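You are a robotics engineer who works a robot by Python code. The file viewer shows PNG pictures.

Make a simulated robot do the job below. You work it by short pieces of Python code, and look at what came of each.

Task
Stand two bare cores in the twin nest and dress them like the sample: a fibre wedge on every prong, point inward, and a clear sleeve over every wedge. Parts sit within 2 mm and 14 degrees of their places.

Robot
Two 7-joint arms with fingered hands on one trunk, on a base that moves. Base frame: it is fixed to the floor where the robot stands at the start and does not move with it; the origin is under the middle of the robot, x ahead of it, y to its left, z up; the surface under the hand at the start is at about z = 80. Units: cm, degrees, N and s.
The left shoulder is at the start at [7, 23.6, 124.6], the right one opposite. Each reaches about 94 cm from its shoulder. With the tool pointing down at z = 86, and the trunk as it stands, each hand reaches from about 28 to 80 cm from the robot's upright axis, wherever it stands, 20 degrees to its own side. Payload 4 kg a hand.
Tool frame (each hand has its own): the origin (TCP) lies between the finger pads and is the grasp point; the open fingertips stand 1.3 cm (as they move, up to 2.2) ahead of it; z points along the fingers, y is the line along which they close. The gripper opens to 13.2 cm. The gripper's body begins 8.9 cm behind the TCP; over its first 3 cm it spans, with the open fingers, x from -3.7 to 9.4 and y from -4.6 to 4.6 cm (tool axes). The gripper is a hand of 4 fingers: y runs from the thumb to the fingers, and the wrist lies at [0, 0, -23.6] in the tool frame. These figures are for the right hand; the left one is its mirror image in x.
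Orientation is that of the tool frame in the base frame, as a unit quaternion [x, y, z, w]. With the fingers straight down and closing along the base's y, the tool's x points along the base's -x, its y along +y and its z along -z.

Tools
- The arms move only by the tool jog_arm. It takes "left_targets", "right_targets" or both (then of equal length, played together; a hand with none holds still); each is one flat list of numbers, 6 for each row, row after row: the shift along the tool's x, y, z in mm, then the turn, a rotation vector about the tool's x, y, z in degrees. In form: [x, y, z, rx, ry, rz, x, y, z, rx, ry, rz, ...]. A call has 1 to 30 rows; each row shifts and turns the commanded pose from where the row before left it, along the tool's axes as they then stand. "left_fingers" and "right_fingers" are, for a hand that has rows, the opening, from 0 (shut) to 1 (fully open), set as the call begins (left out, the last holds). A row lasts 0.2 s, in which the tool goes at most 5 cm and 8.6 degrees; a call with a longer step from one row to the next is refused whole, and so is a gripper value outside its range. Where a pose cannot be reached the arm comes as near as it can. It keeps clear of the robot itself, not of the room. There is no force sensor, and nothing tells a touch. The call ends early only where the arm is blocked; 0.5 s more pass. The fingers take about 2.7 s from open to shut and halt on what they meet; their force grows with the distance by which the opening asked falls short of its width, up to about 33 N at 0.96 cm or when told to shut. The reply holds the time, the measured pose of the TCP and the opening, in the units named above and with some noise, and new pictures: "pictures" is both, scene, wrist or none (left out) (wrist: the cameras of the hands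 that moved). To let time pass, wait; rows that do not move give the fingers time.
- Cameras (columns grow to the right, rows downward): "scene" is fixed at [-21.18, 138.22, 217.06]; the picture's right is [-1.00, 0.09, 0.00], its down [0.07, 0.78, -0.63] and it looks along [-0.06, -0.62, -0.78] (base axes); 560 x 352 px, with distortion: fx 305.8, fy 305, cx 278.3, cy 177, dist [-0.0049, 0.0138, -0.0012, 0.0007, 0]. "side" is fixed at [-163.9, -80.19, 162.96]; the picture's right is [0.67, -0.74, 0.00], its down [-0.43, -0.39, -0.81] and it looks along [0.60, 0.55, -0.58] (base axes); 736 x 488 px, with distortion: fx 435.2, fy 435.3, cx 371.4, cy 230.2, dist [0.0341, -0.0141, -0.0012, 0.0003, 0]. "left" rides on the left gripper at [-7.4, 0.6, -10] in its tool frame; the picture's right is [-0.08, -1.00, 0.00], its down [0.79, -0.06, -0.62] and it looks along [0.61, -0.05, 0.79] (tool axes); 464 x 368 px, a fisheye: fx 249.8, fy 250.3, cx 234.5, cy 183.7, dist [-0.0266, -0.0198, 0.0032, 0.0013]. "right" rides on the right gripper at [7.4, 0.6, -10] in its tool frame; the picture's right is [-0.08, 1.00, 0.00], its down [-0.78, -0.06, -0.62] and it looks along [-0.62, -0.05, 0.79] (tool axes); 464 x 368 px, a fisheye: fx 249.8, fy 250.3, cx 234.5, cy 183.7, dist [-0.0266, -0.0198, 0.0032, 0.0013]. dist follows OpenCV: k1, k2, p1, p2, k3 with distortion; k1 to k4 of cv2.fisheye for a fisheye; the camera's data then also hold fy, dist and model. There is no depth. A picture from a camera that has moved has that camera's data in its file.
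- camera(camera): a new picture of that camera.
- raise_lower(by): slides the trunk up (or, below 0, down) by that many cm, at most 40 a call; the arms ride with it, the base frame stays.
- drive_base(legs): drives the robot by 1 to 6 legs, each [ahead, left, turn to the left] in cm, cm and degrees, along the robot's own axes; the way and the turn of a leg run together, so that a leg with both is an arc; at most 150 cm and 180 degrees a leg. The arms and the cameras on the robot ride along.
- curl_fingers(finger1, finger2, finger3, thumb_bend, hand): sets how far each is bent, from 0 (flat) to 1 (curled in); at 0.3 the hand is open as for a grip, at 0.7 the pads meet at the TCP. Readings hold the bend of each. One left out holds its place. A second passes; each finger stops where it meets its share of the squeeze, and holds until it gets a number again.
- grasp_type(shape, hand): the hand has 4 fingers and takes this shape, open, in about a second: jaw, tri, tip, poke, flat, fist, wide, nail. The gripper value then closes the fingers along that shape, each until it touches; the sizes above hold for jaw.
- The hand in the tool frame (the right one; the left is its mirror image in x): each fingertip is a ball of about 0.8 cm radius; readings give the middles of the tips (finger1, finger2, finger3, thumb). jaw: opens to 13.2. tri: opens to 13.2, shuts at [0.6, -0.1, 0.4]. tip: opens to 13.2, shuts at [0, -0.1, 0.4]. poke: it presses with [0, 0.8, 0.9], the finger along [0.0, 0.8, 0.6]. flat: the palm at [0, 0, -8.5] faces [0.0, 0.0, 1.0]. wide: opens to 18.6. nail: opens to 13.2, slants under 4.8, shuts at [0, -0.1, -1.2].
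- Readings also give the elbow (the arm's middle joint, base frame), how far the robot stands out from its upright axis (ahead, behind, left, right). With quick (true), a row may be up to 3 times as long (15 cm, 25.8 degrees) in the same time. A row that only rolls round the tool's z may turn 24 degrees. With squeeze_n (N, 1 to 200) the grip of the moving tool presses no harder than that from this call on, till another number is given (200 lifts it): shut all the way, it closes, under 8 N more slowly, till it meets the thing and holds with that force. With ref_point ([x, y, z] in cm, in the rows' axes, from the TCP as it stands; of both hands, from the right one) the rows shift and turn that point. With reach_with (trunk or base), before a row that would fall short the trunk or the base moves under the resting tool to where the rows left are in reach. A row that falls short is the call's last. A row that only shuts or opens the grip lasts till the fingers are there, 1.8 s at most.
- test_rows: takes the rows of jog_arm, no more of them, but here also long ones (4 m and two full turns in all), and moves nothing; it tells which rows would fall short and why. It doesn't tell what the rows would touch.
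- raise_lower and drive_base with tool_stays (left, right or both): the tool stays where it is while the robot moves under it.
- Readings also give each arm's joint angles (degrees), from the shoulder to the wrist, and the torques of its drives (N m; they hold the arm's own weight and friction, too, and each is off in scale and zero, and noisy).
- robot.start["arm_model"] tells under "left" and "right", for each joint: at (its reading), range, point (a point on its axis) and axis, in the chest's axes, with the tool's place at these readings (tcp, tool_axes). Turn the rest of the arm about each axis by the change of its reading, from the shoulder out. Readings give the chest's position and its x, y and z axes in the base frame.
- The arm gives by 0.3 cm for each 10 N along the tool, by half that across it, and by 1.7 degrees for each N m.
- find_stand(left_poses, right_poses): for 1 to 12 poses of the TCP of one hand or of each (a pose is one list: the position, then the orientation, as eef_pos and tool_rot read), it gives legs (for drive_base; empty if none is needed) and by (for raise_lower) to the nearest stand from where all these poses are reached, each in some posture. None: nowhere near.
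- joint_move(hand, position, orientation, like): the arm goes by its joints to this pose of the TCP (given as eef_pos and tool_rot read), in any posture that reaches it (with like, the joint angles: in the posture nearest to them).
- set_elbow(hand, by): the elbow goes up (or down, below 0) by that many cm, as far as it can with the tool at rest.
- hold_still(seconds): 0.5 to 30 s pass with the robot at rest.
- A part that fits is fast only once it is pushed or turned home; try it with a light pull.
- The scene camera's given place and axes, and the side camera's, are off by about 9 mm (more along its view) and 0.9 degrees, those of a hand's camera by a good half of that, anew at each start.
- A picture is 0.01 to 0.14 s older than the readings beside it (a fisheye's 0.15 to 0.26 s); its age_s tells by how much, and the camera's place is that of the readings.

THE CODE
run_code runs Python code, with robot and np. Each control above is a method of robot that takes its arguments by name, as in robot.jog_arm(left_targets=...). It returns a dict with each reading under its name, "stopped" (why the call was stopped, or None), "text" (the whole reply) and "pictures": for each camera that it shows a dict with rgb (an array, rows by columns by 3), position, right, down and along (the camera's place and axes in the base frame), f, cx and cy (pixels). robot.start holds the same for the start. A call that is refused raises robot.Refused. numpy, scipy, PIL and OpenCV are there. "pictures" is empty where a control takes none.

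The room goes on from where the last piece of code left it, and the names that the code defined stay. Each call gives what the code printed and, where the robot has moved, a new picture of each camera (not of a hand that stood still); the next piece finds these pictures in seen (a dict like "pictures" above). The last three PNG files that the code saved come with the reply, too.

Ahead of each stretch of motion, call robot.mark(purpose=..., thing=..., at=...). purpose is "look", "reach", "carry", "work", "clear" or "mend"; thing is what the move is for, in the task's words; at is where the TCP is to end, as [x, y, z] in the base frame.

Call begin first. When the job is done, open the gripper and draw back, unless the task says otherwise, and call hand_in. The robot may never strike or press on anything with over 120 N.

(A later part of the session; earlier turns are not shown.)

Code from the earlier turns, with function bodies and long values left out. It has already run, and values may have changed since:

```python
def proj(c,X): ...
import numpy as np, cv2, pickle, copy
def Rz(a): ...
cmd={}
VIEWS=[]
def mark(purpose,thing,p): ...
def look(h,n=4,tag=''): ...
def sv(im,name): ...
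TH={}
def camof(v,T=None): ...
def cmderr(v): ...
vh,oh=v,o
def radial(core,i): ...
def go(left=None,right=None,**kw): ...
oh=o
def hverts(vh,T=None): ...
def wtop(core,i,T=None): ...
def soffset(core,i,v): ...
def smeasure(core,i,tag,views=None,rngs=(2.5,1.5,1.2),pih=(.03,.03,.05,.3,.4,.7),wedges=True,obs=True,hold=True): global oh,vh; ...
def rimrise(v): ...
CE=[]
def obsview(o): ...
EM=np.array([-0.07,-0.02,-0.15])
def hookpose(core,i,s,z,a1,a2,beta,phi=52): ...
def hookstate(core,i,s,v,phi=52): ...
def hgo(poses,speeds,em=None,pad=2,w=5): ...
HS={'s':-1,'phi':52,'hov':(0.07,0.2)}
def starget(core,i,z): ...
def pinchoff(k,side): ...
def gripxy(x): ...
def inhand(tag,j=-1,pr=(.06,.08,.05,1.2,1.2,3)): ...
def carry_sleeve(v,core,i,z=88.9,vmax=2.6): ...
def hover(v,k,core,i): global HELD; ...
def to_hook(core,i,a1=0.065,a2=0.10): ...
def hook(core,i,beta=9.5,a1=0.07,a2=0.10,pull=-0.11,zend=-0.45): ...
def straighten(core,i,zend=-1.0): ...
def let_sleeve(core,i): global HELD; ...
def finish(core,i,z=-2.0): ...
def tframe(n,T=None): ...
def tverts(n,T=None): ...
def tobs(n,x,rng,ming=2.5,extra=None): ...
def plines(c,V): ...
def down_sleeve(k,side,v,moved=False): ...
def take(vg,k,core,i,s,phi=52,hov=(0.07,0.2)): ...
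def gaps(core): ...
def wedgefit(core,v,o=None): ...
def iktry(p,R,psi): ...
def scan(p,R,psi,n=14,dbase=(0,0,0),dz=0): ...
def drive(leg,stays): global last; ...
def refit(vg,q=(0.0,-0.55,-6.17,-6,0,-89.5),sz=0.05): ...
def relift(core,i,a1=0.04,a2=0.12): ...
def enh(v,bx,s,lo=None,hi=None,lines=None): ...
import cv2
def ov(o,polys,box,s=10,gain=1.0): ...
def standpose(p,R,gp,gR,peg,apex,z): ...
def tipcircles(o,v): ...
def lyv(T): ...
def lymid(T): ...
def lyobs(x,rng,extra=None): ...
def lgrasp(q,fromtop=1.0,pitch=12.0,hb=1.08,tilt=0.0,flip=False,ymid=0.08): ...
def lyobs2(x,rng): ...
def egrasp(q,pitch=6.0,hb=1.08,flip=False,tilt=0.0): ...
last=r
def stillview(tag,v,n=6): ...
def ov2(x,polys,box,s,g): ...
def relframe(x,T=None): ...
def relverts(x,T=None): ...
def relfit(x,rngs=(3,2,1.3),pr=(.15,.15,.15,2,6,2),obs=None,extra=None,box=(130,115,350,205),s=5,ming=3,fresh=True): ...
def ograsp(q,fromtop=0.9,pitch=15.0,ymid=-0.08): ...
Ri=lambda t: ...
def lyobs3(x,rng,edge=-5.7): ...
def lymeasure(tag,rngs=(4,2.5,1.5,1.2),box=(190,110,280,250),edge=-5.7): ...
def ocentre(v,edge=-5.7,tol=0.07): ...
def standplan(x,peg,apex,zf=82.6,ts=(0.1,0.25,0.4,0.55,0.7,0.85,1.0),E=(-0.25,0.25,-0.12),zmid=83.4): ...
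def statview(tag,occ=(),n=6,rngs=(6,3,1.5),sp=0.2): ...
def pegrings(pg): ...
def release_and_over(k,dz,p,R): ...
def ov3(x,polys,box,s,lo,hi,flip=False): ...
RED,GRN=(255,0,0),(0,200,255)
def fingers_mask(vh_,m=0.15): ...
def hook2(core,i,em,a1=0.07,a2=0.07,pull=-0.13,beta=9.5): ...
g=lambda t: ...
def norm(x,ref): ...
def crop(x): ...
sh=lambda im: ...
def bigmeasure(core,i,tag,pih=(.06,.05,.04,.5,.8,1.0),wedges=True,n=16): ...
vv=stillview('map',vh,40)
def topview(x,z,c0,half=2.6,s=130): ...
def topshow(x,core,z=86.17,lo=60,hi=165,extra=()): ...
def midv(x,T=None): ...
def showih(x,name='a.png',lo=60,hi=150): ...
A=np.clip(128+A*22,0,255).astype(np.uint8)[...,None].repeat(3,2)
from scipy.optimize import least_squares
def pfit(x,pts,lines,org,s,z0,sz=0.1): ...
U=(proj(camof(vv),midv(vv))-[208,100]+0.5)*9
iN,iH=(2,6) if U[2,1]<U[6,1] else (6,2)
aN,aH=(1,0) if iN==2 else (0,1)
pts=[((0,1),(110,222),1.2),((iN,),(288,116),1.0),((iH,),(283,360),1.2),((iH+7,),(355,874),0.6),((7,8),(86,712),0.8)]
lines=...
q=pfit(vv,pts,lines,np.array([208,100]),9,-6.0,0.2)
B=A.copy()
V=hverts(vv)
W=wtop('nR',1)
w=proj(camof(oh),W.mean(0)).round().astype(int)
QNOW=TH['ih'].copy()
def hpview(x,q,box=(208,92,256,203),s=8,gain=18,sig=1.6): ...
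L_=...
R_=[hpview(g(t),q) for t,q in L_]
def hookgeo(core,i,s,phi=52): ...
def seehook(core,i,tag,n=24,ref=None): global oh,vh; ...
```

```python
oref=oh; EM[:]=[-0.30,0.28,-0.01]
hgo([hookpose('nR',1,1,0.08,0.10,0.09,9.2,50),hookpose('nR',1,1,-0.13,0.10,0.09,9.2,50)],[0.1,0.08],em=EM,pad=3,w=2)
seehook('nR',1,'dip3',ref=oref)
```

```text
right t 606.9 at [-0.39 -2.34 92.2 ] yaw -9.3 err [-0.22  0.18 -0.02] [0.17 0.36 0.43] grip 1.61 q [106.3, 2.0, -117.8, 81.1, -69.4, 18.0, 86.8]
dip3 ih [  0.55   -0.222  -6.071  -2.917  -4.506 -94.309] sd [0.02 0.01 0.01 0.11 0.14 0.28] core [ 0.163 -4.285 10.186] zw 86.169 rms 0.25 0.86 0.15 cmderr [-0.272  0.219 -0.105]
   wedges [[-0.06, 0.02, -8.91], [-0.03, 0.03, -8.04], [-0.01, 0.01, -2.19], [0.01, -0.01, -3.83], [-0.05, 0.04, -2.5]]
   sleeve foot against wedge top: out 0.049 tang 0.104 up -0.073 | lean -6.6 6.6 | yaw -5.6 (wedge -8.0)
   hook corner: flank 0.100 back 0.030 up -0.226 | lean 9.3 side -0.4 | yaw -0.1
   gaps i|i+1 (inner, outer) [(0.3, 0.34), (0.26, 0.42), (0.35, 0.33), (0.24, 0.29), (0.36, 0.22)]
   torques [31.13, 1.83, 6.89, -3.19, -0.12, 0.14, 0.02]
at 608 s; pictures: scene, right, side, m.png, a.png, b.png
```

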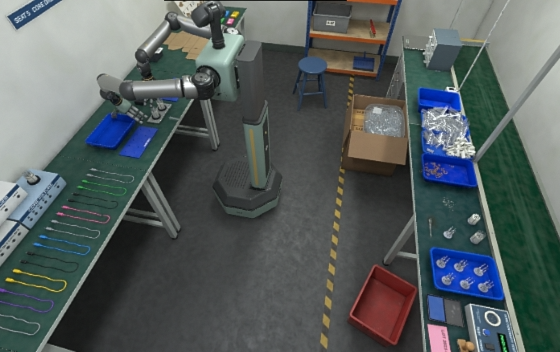

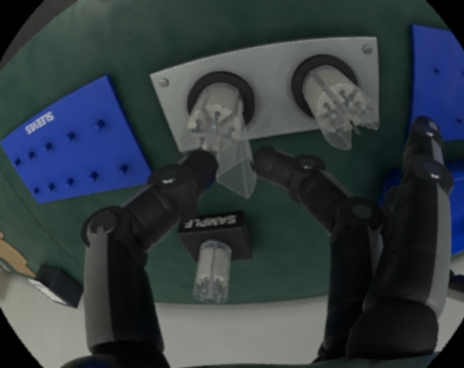

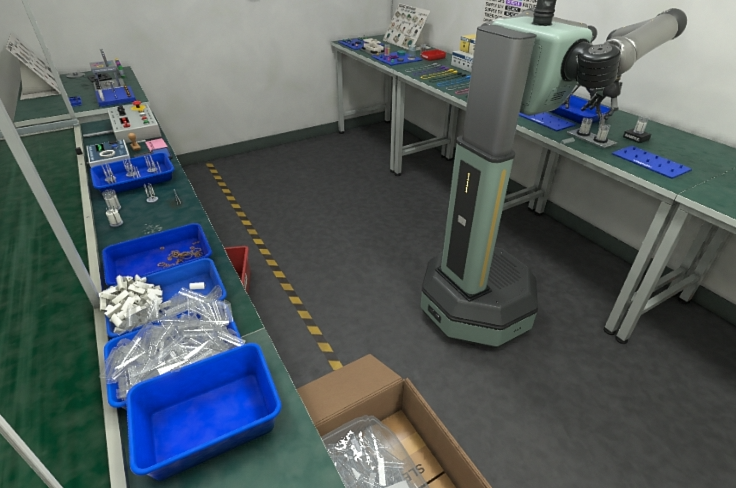

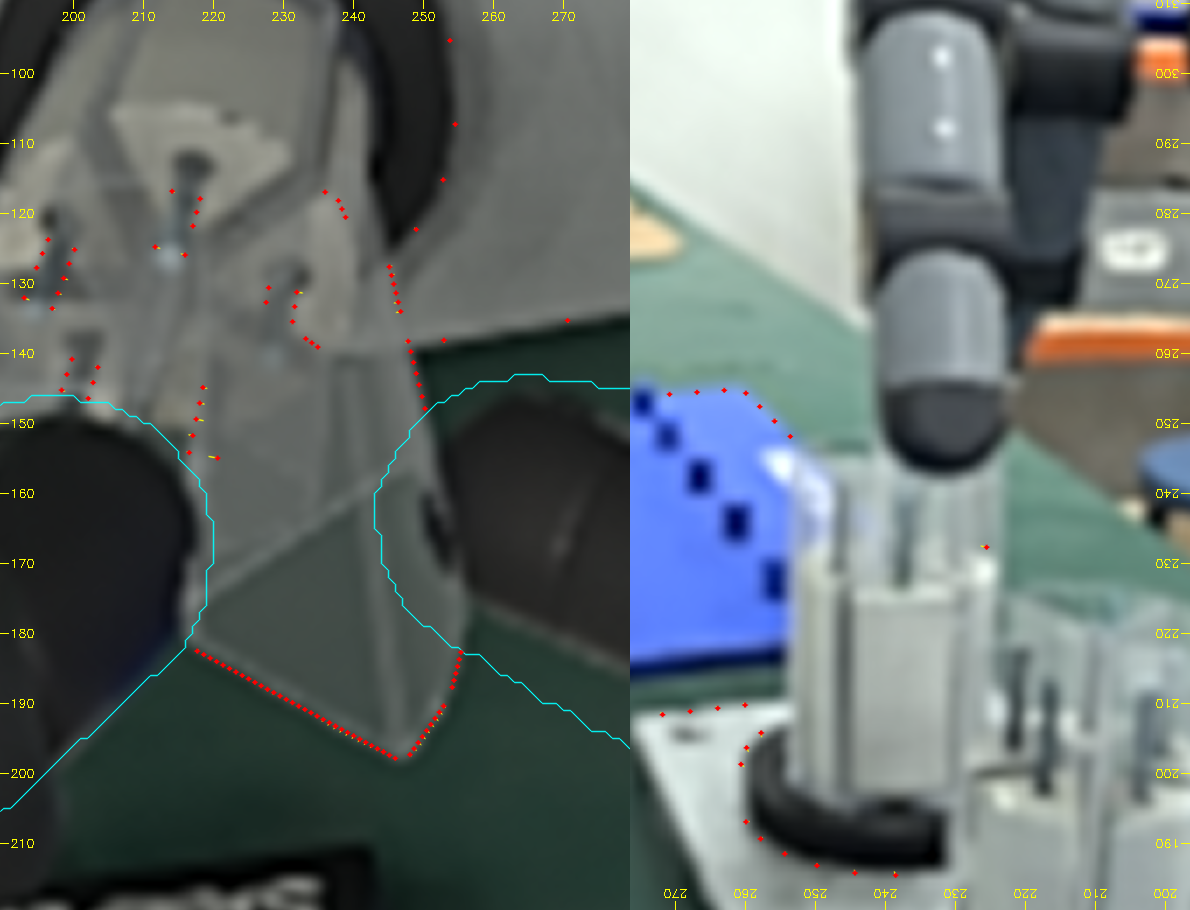

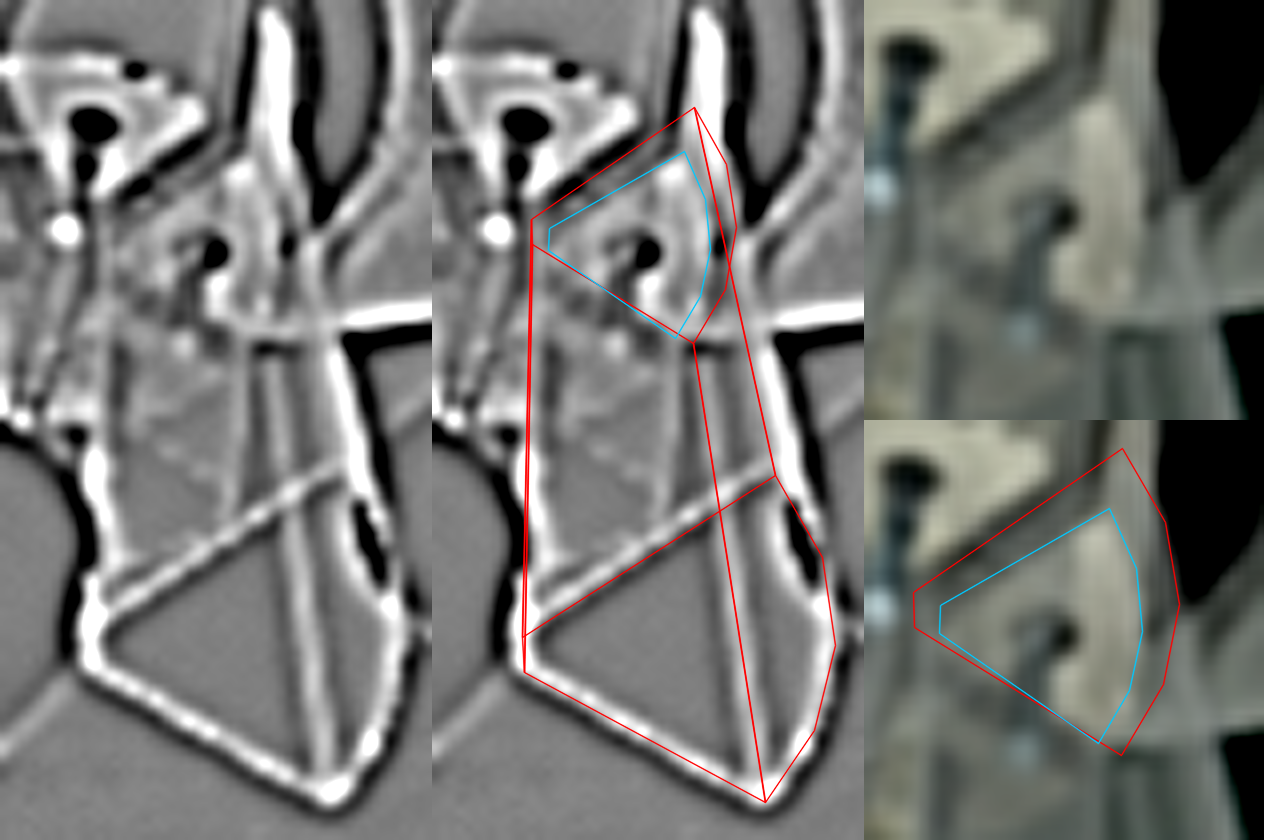

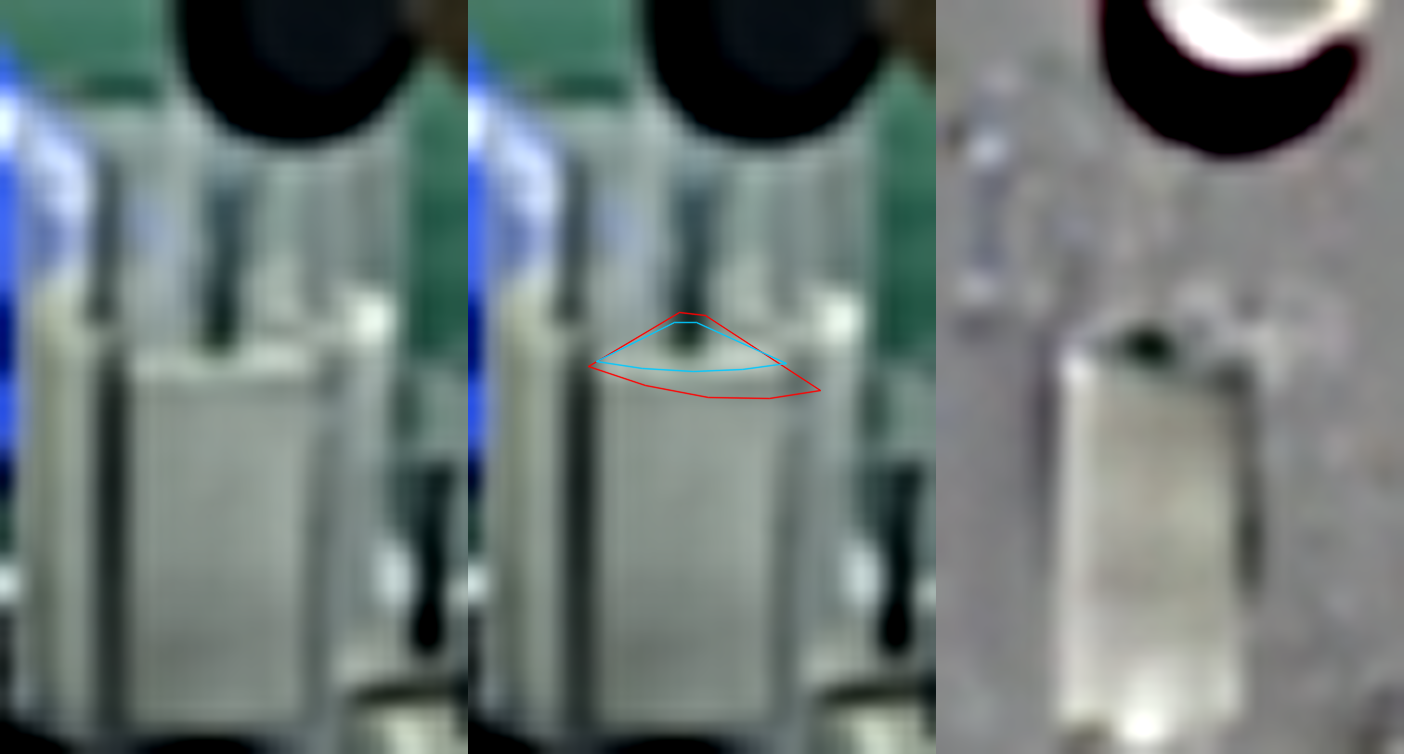

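```python
oref2=oh; EM[:]=[-0.26,0.23,-0.08]; TH['qnR1'][:]=[-0.02,0.07,-6.5]; hookstate('nR',1,1,vh,50)
hgo([hookpose('nR',1,1,-0.17,0.02,0.0,9.2,50),hookpose('nR',1,1,-0.17,-0.11,-0.05,9.2,50)],[0.08,0.07],em=EM,pad=3,w=2)
seehook('nR',1,'pull3',ref=oref2)
```

```text
hook corner: flank 0.097 back 0.012 up -0.226 | lean 9.3 side -0.4 | yaw -0.1
right t 609.3 at [-0.22 -2.3  92.24] yaw -9.3 err [-0.25  0.31 -0.01] [0.2  0.27 0.36] grip 1.61 q [106.3, 2.6, -117.6, 81.4, -68.9, 17.6, 86.7]
pull3 ih [  0.559  -0.21   -6.07   -2.844  -4.426 -94.423] sd [0.01 0.01 0.01 0.1  0.14 0.27] core [ 0.172 -4.281  9.973] zw 86.177 rms 0.19 0.62 0.17 cmderr [-0.244  0.216 -0.069]
   wedges [[-0.06, 0.02, -8.91], [0.01, 0.05, -6.57], [-0.01, 0.01, -2.19], [0.01, -0.01, -3.83], [-0.05, 0.04, -2.5]]
   sleeve foot against wedge top: out 0.038 tang -0.124 up -0.015 | lean -6.7 6.0 | yaw -5.5 (wedge -6.6)
   hook corner: flank -0.114 back -0.015 up -0.165 | lean 8.9 side 0.2 | yaw -0.0
   gaps i|i+1 (inner, outer) [(0.27, 0.35), (0.31, 0.43), (0.35, 0.33), (0.24, 0.29), (0.36, 0.22)]
   torques [31.3, 1.94, 7.12, -3.08, -0.1, 0.04, 0.05]
at 611 s; pictures: scene, side, m.png, a.png, b.png
```

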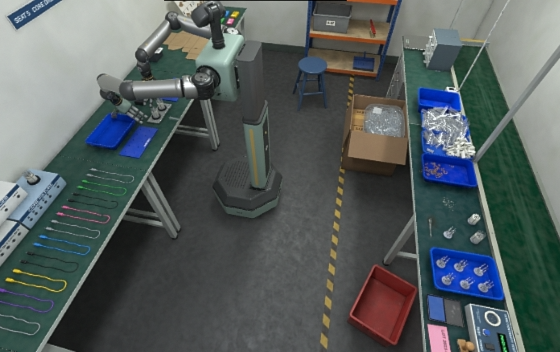

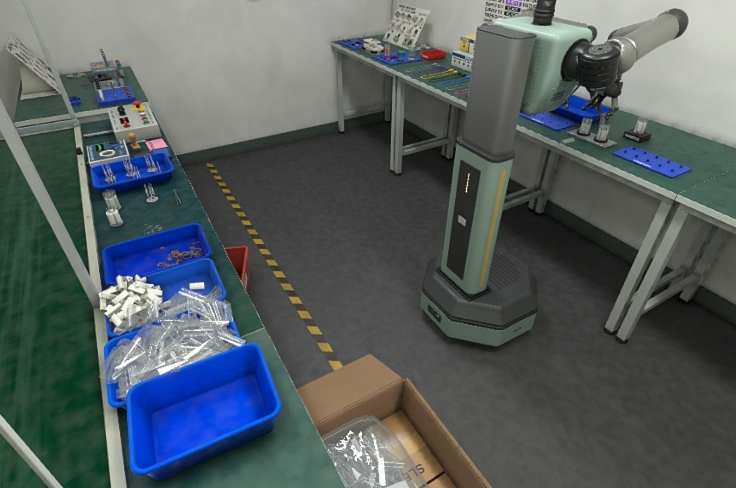

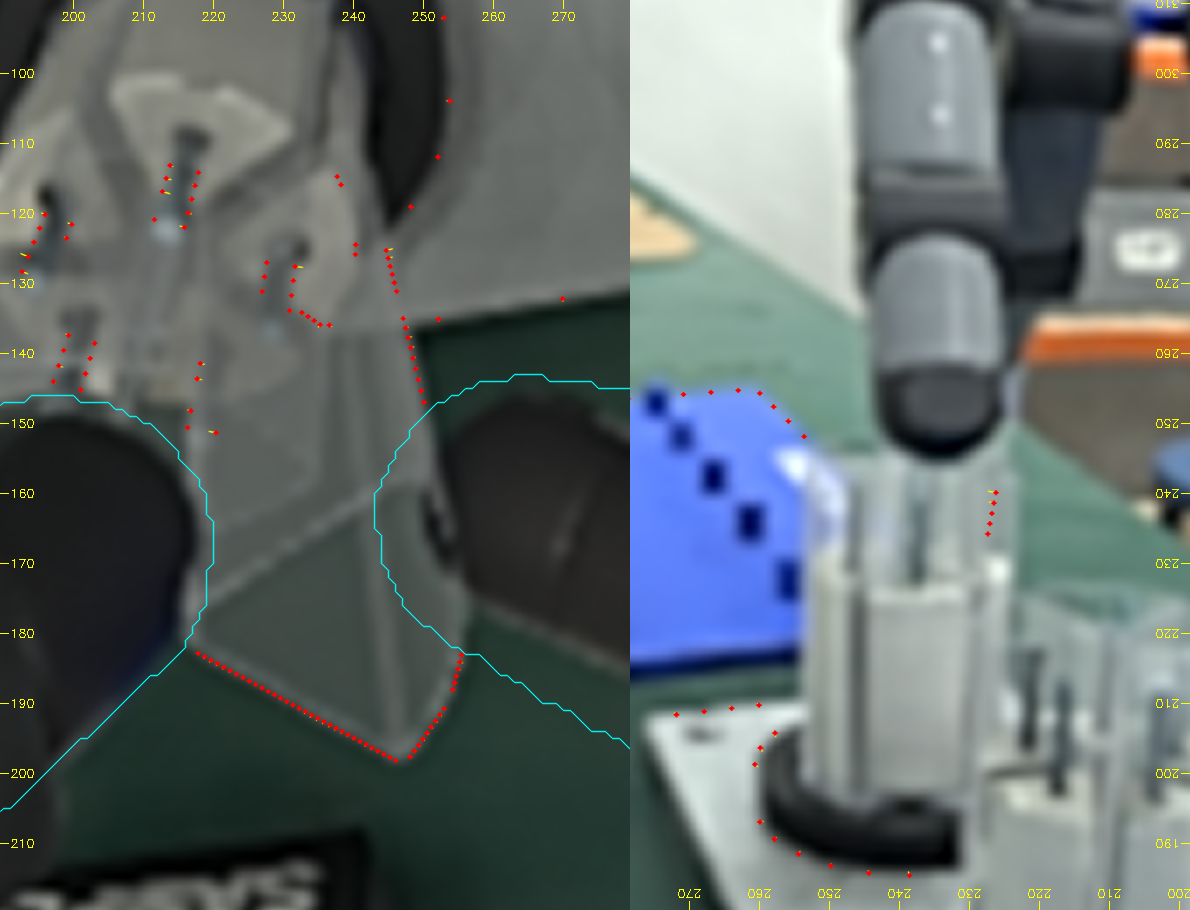

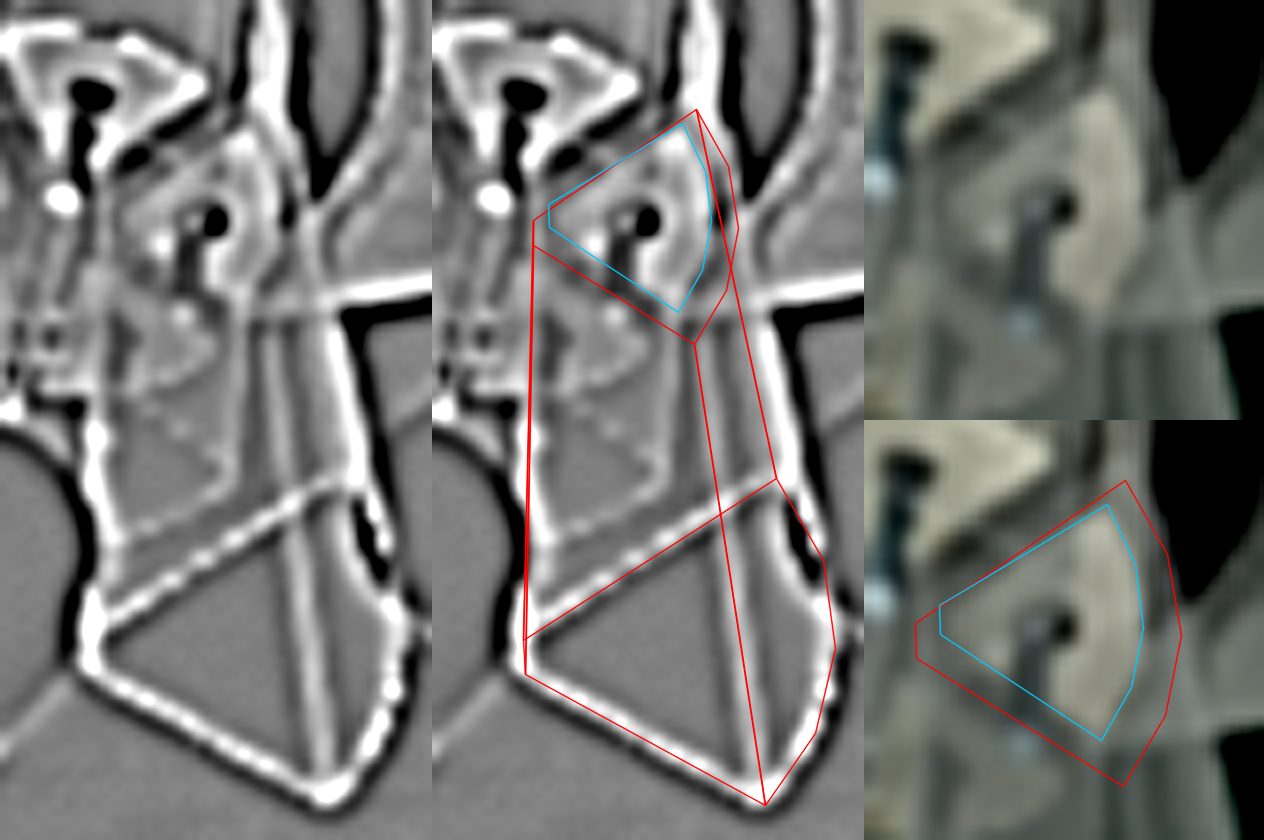

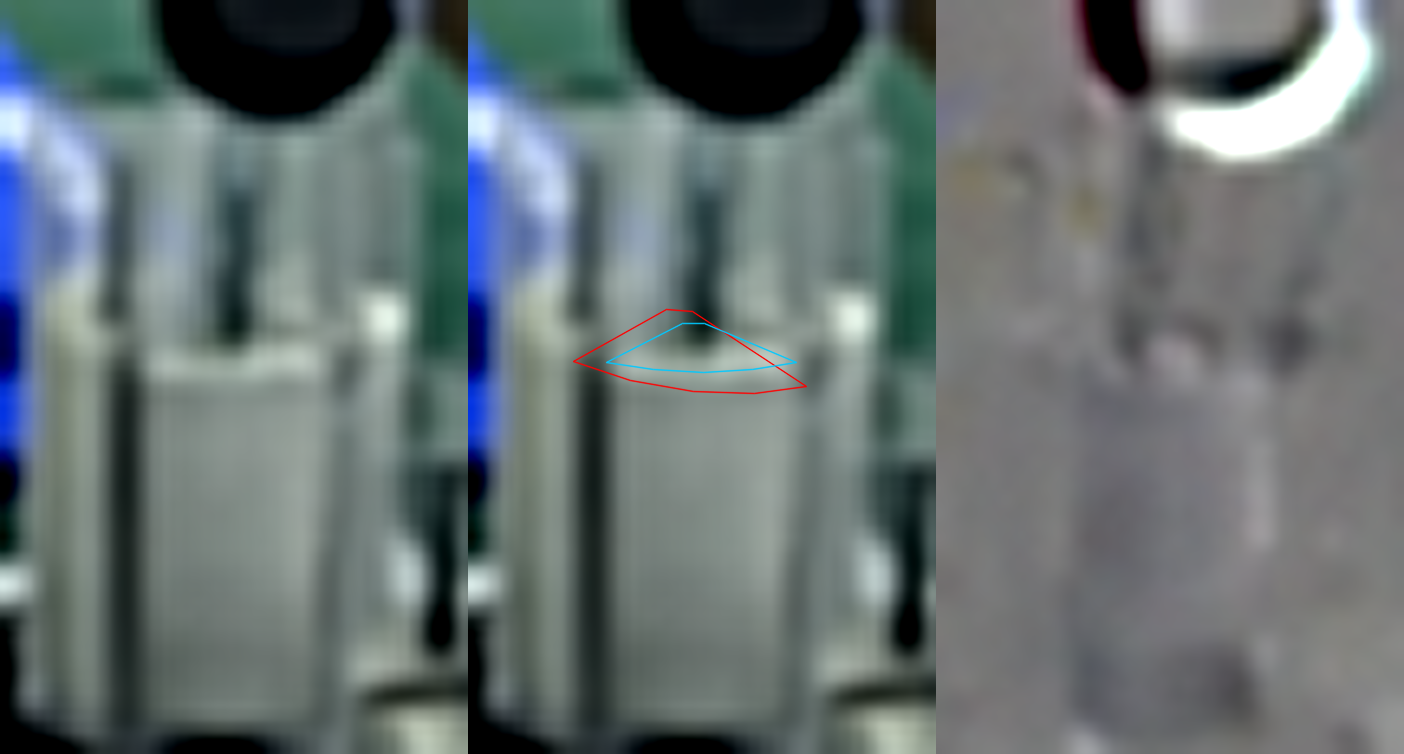

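```python
oref3=oh; EM[:]=[-0.27,0.22,-0.08]
hgo([hookpose('nR',1,1,-0.19,-0.03,0.01,9.0,50),hookpose('nR',1,1,-0.30,-0.035,0.0,9.0,50),hookpose('nR',1,1,-0.40,-0.035,0.0,9.0,50)],[0.07,0.07,0.07],em=EM,pad=3,w=2)
seehook('nR',1,'down3',ref=oref3); print(rimrise(vh))
```

```text
right t 612.1 at [-0.26 -2.25 92.08] yaw -9.3 err [-0.24  0.34  0.05] [0.34 0.17 0.35] grip 1.61 q [106.0, 2.4, -117.6, 81.2, -68.9, 17.4, 86.8]
down3 ih [  0.578  -0.201  -6.073  -2.965  -4.403 -94.272] sd [0.02 0.01 0.01 0.12 0.14 0.28] core [ 0.18  -4.28   9.905] zw 86.179 rms 0.47 0.89 0.14 cmderr [-0.188  0.309 -0.032]
   wedges [[-0.06, 0.02, -8.91], [0.03, -0.01, -6.88], [-0.01, 0.01, -2.19], [0.01, -0.01, -3.83], [-0.05, 0.04, -2.5]]
   sleeve foot against wedge top: out 0.210 tang -0.076 up -0.208 | lean -6.5 6.1 | yaw -5.3 (wedge -6.9)
   hook corner: flank -0.149 back 0.156 up -0.357 | lean 8.9 side -0.0 | yaw 0.2
   gaps i|i+1 (inner, outer) [(0.22, 0.28), (0.3, 0.43), (0.35, 0.33), (0.24, 0.29), (0.36, 0.22)]
   torques [30.71, 1.78, 7.01, -2.78, -0.06, 0.02, 0.07]
[ 0.   -0.14  0.   -1.15 -0.    0.41]
at 612 s; pictures: scene, side, m.png, a.png, b.png
```

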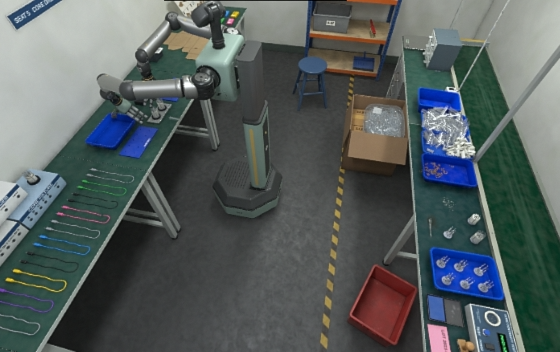

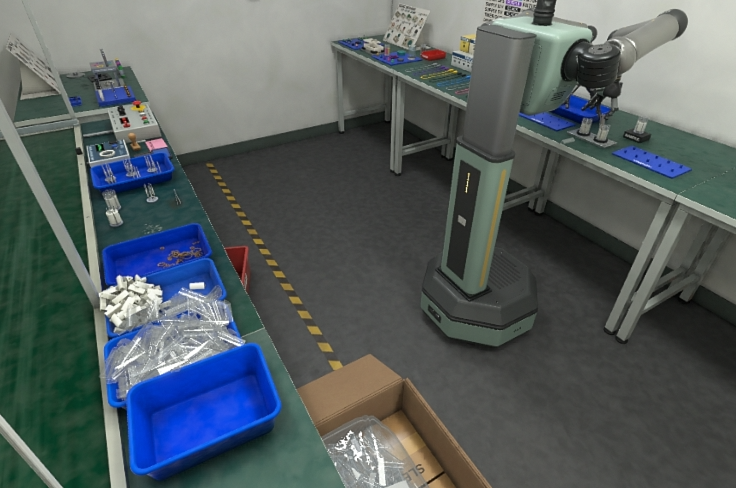

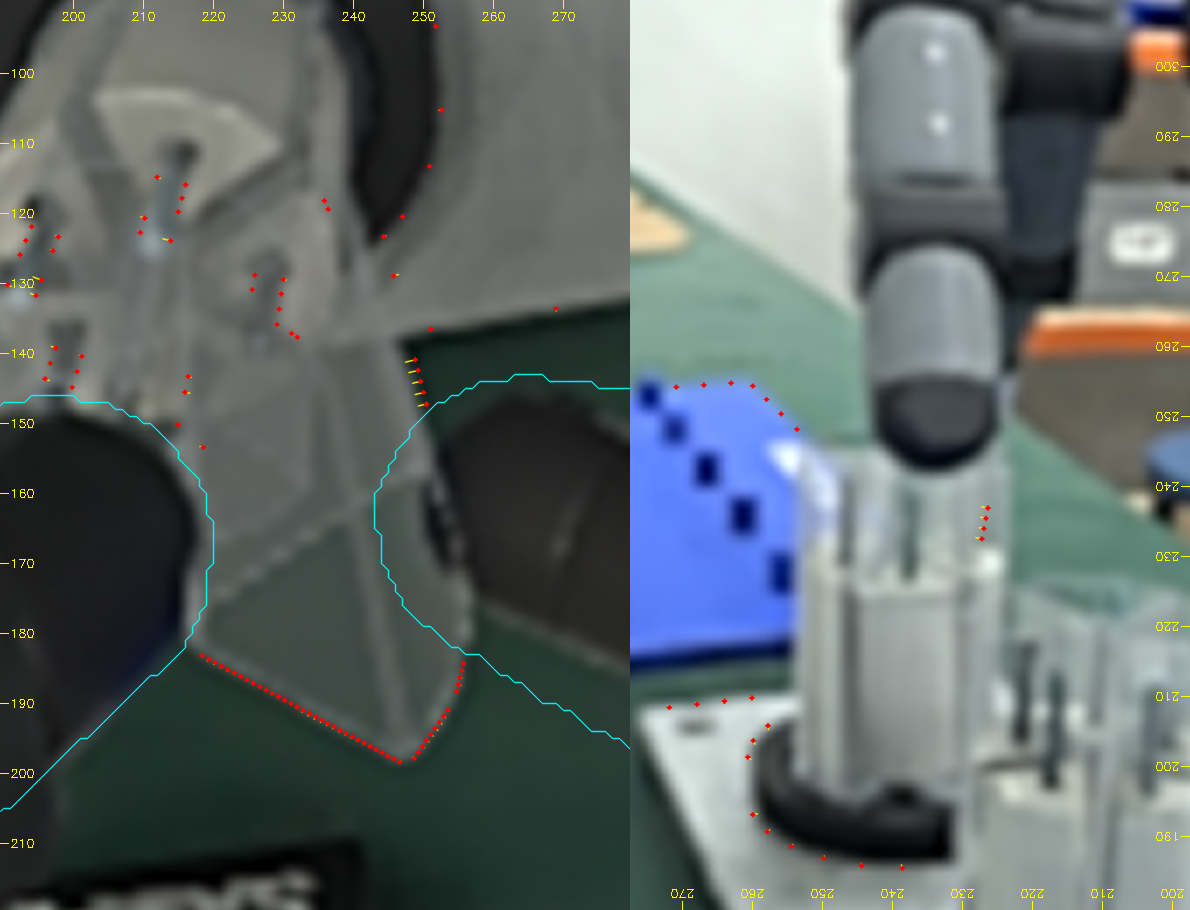

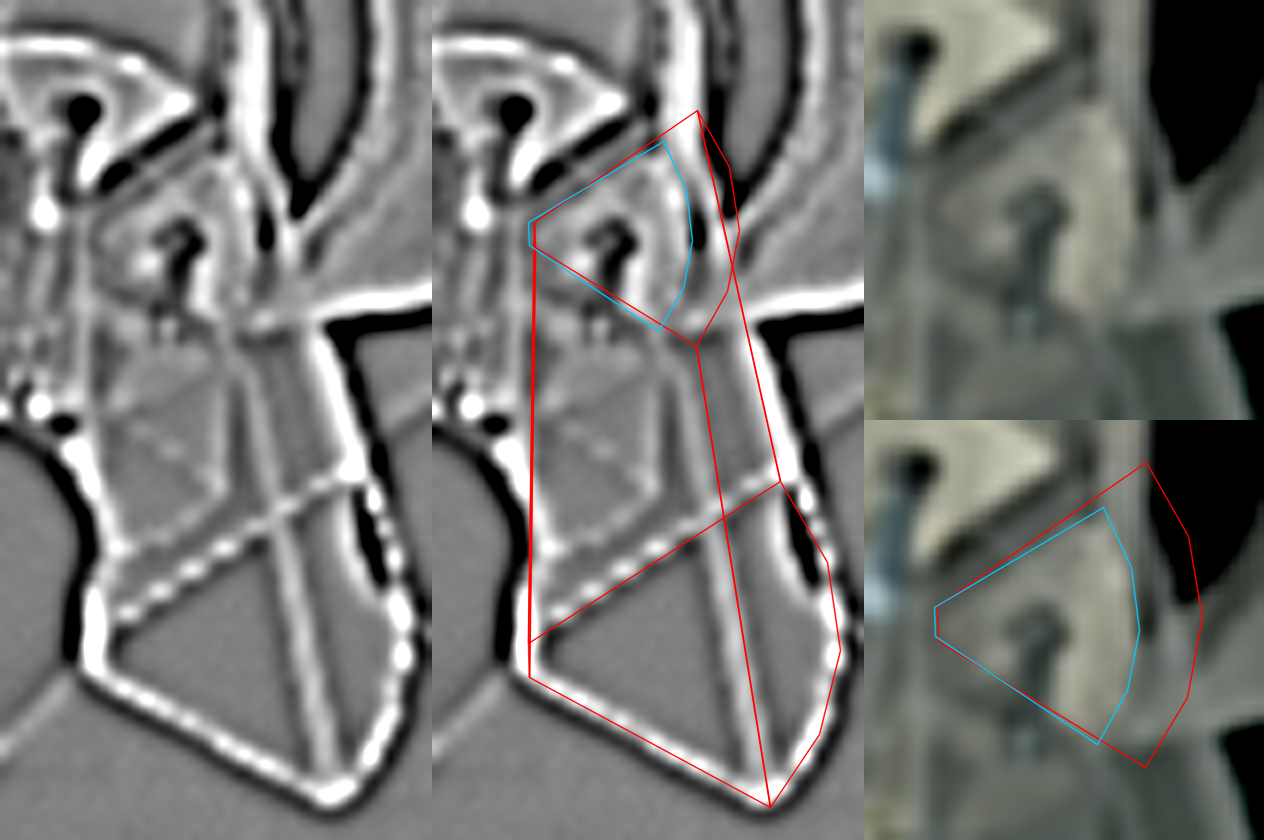

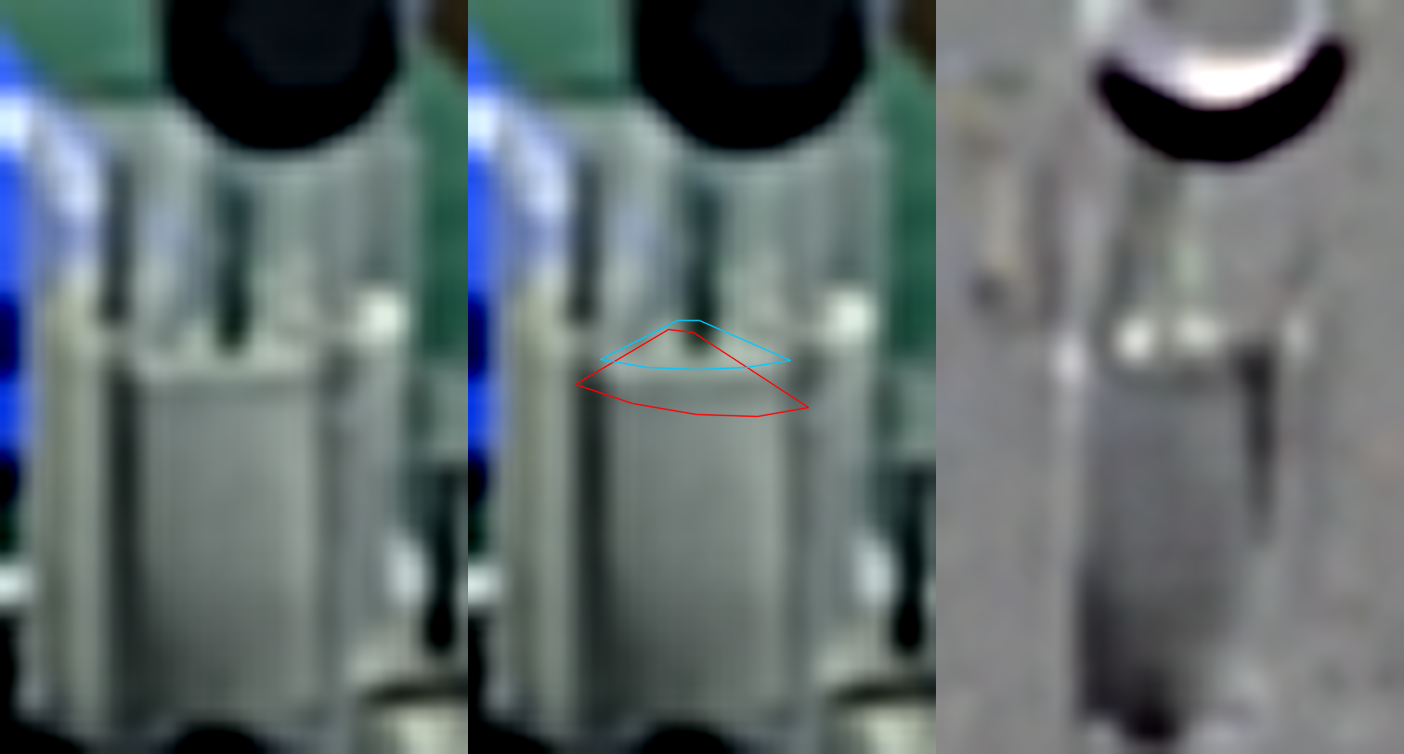

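```python
VW=list(VIEWS.values()) if isinstance(VIEWS,dict) else VIEWS
refs=[x for x in VW if x['tag']=='obs tips'][1:]; print([x['id'] for x in refs])
ref=sum(x['rgbf'].astype(np.float32)/x['rgbf'][150:200,215:260].mean() for x in refs)/len(refs)
IHS={'hover s nR1':[0.072,-0.478,-6.244,-5.239,-0.119,-91.316],'lean nR1':[0.065,-0.474,-6.225,-5.18,-0.18,-91.2],'lean2':[0.229,-0.368,-6.069,-4.22,-2.248,-93.234],'lean3':[0.536,-0.205,-6.07,-2.716,-4.446,-94.261],'dip3':[0.55,-0.222,-6.071,-2.917,-4.506,-94.309],'down3':[0.578,-0.45,-6.073,-5.2,-4.4,-94.3]}
def dview(t,bx,s=14,gain=5):
    x=g('obs '+t); m=x['rgbf'][150:200,215:260].mean(); D=(x['rgbf'].astype(np.float32)/m-ref)*m
    A=cv2.resize(D[bx[1]:bx[3],bx[0]:bx[2]].mean(2),None,fx=s,fy=s,interpolation=cv2.INTER_CUBIC); A=np.clip(128+gain*A,0,255).astype(np.uint8)[...,None].repeat(3,2); B=A.copy()
    T=dict(TH); T['ih']=np.array(IHS[t]); V=hverts(g(t),T)
    for P_,col in [(V[:7],RED),(V[[2,9]],RED),(V[[6,13]],RED),(wtop('nR',1),GRN)]: cv2.polylines(B,[((proj(camof(x),P_)-bx[:2]+0.5)*s).round().astype(np.int32)],True,col,1,cv2.LINE_AA)
    return np.vstack([A[::-1,::-1],B[::-1,::-1]])
sv(np.hstack([dview('hover s nR1',(222,228,256,266))]+[dview(t,(222,210,256,248)) for t in('lean nR1','lean2')]),'a.png')
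sv(np.hstack([dview(t,(222,210,256,248)) for t in('lean3','dip3','down3')]),'b.png')
```

```text
[412, 416, 420]
at 612 s; pictures: a.png, b.png
```

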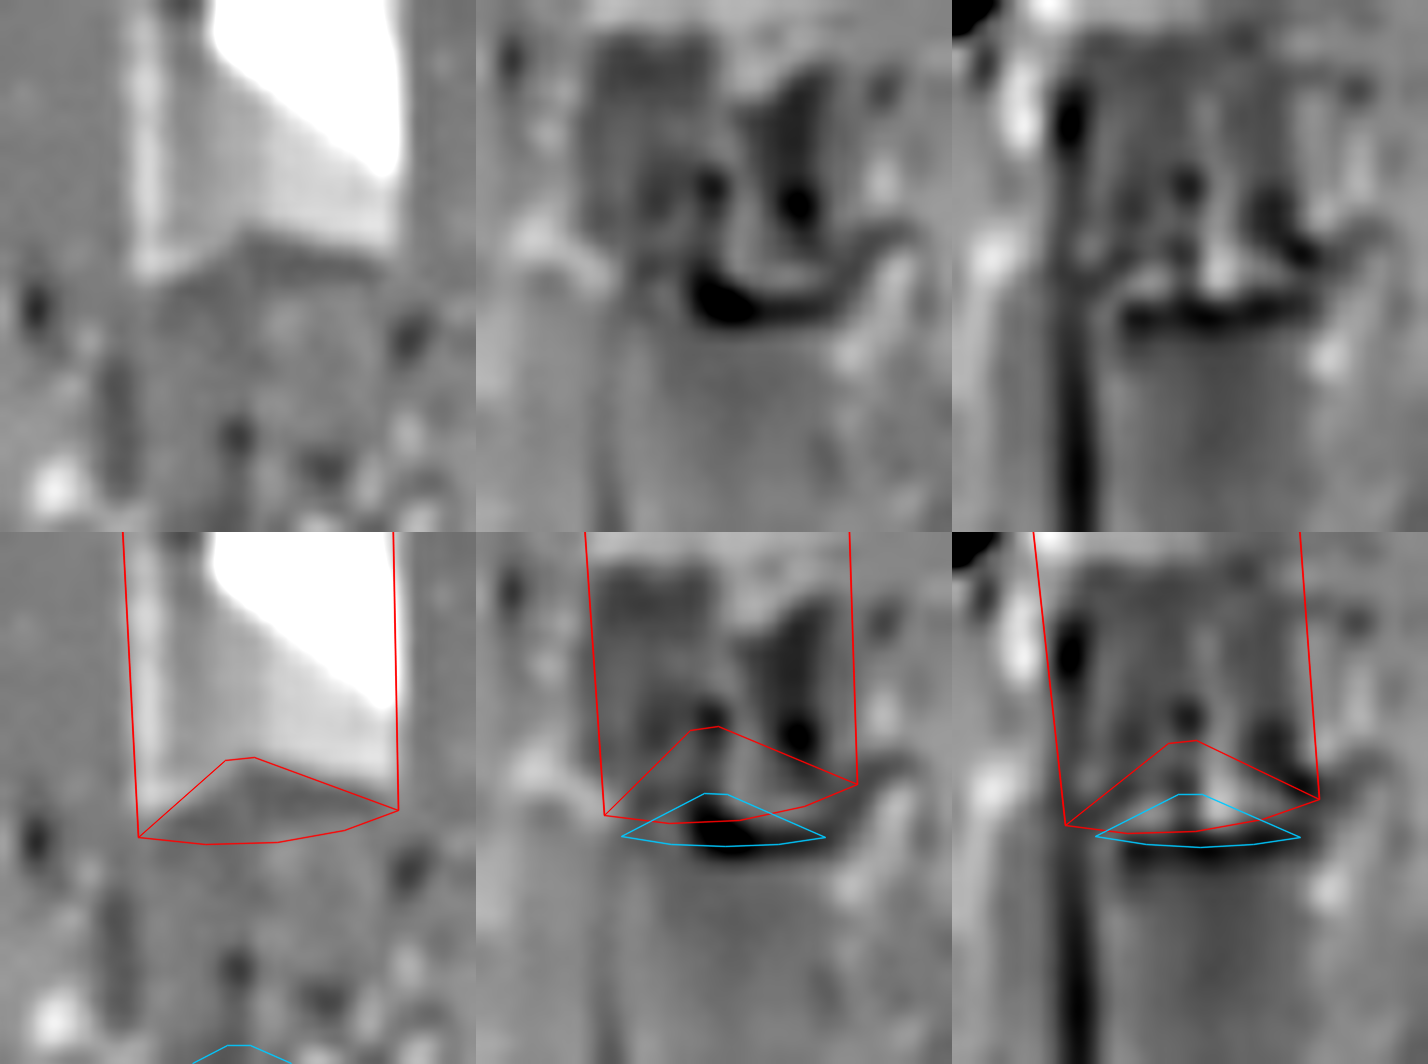

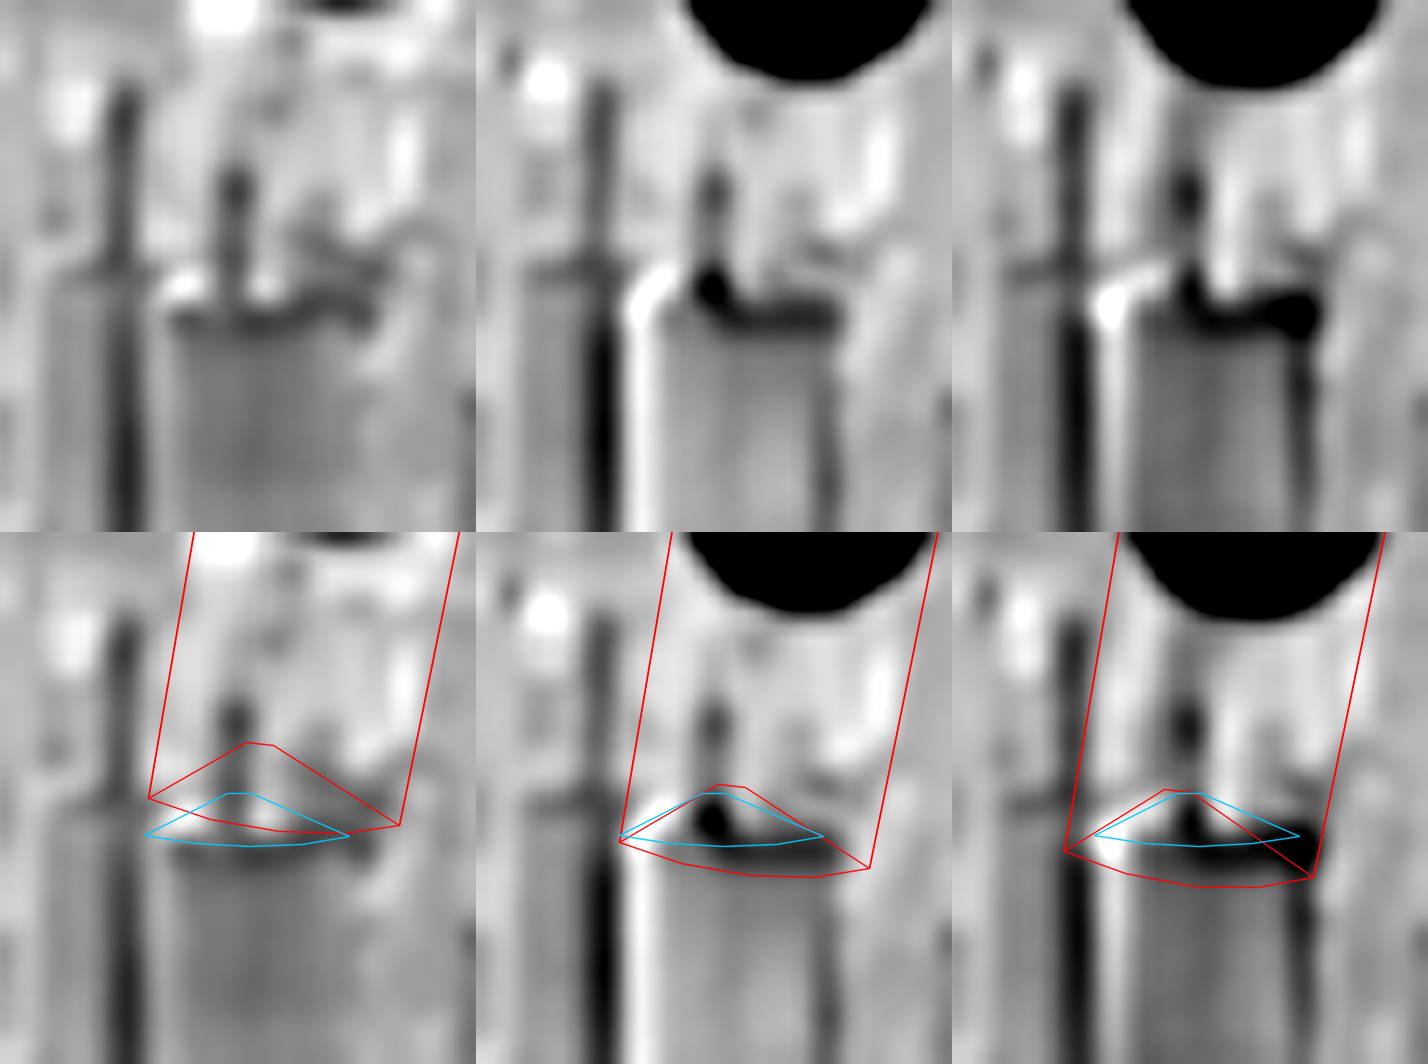

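```python
p0,R0=cmd['right']; mark('mend','clear sleeve',p0+[0,0,3.3])
uo=radial('nR',1)[0]
go(right=[(p0+[0,0,0.6],R0,0.3),(p0+0.1*uo+[0,0,1.6],R0,0.6),(p0+0.15*uo+[0,0,3.3],R0,0.7)],ease=False,pad=3)
v=look('right',24,tag='clear1'); o=look('left',24,tag='obs clear1')
TH['ih'][:]=[0.56,-0.25,-6.0,-3.2,-4.4,-94.4]
smeasure('nR',1,'clear1',views=(v,o),pih=(.1,.1,.1,1.0,1.0,1.5),wedges=True); gripxy(vh); hookstate('nR',1,1,vh,50); gaps('nR')
IHS['clear1']=TH['ih'].copy()
A,B=hpview(vh,TH['ih'],box=(206,92,260,203),s=9,gain=14)
D=dview('clear1',(216,232,256,270),13); sv(np.hstack([A,B,np.pad(D,((0,A.shape[0]-D.shape[0]),(0,0),(0,0)))]),'a.png'); sv(topshow(vh,'nR'),'b.png')
```

```text
right t 614.5 at [-0.24 -2.13 95.31] yaw -9.3 err [-0.24  0.31 -0.02] [0.34 0.17 0.35] grip 1.61 q [108.9, 2.9, -115.6, 81.8, -71.4, 19.7, 86.4]
clear1 ih [  0.502  -0.252  -6.093  -3.26   -3.812 -94.665] sd [0.02 0.01 0.02 0.14 0.3  0.42] core [ 0.155 -4.288  9.213] zw 86.159 rms 0.17 0.63 0.43 cmderr [-0.154  0.253 -0.077]
   wedges [[-0.06, 0.02, -8.91], [-0.04, -0.04, -7.08], [-0.01, 0.01, -2.19], [0.01, -0.01, -3.83], [-0.05, 0.04, -2.5]]
   sleeve foot against wedge top: out 0.315 tang -0.109 up 3.045 | lean -6.0 6.3 | yaw -5.0 (wedge -7.1)
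   in the pinch: point [-0.048 -0.876] ridge [-0.193  0.94 ] rim z -0.58
   hook corner: flank -0.223 back 0.244 up 2.904 | lean 8.7 side -0.5 | yaw 0.5
   gaps i|i+1 (inner, outer) [(0.25, 0.31), (0.22, 0.36), (0.35, 0.33), (0.24, 0.29), (0.36, 0.22)]
at 615 s; pictures: scene, right, side, m.png, a.png, b.png
```

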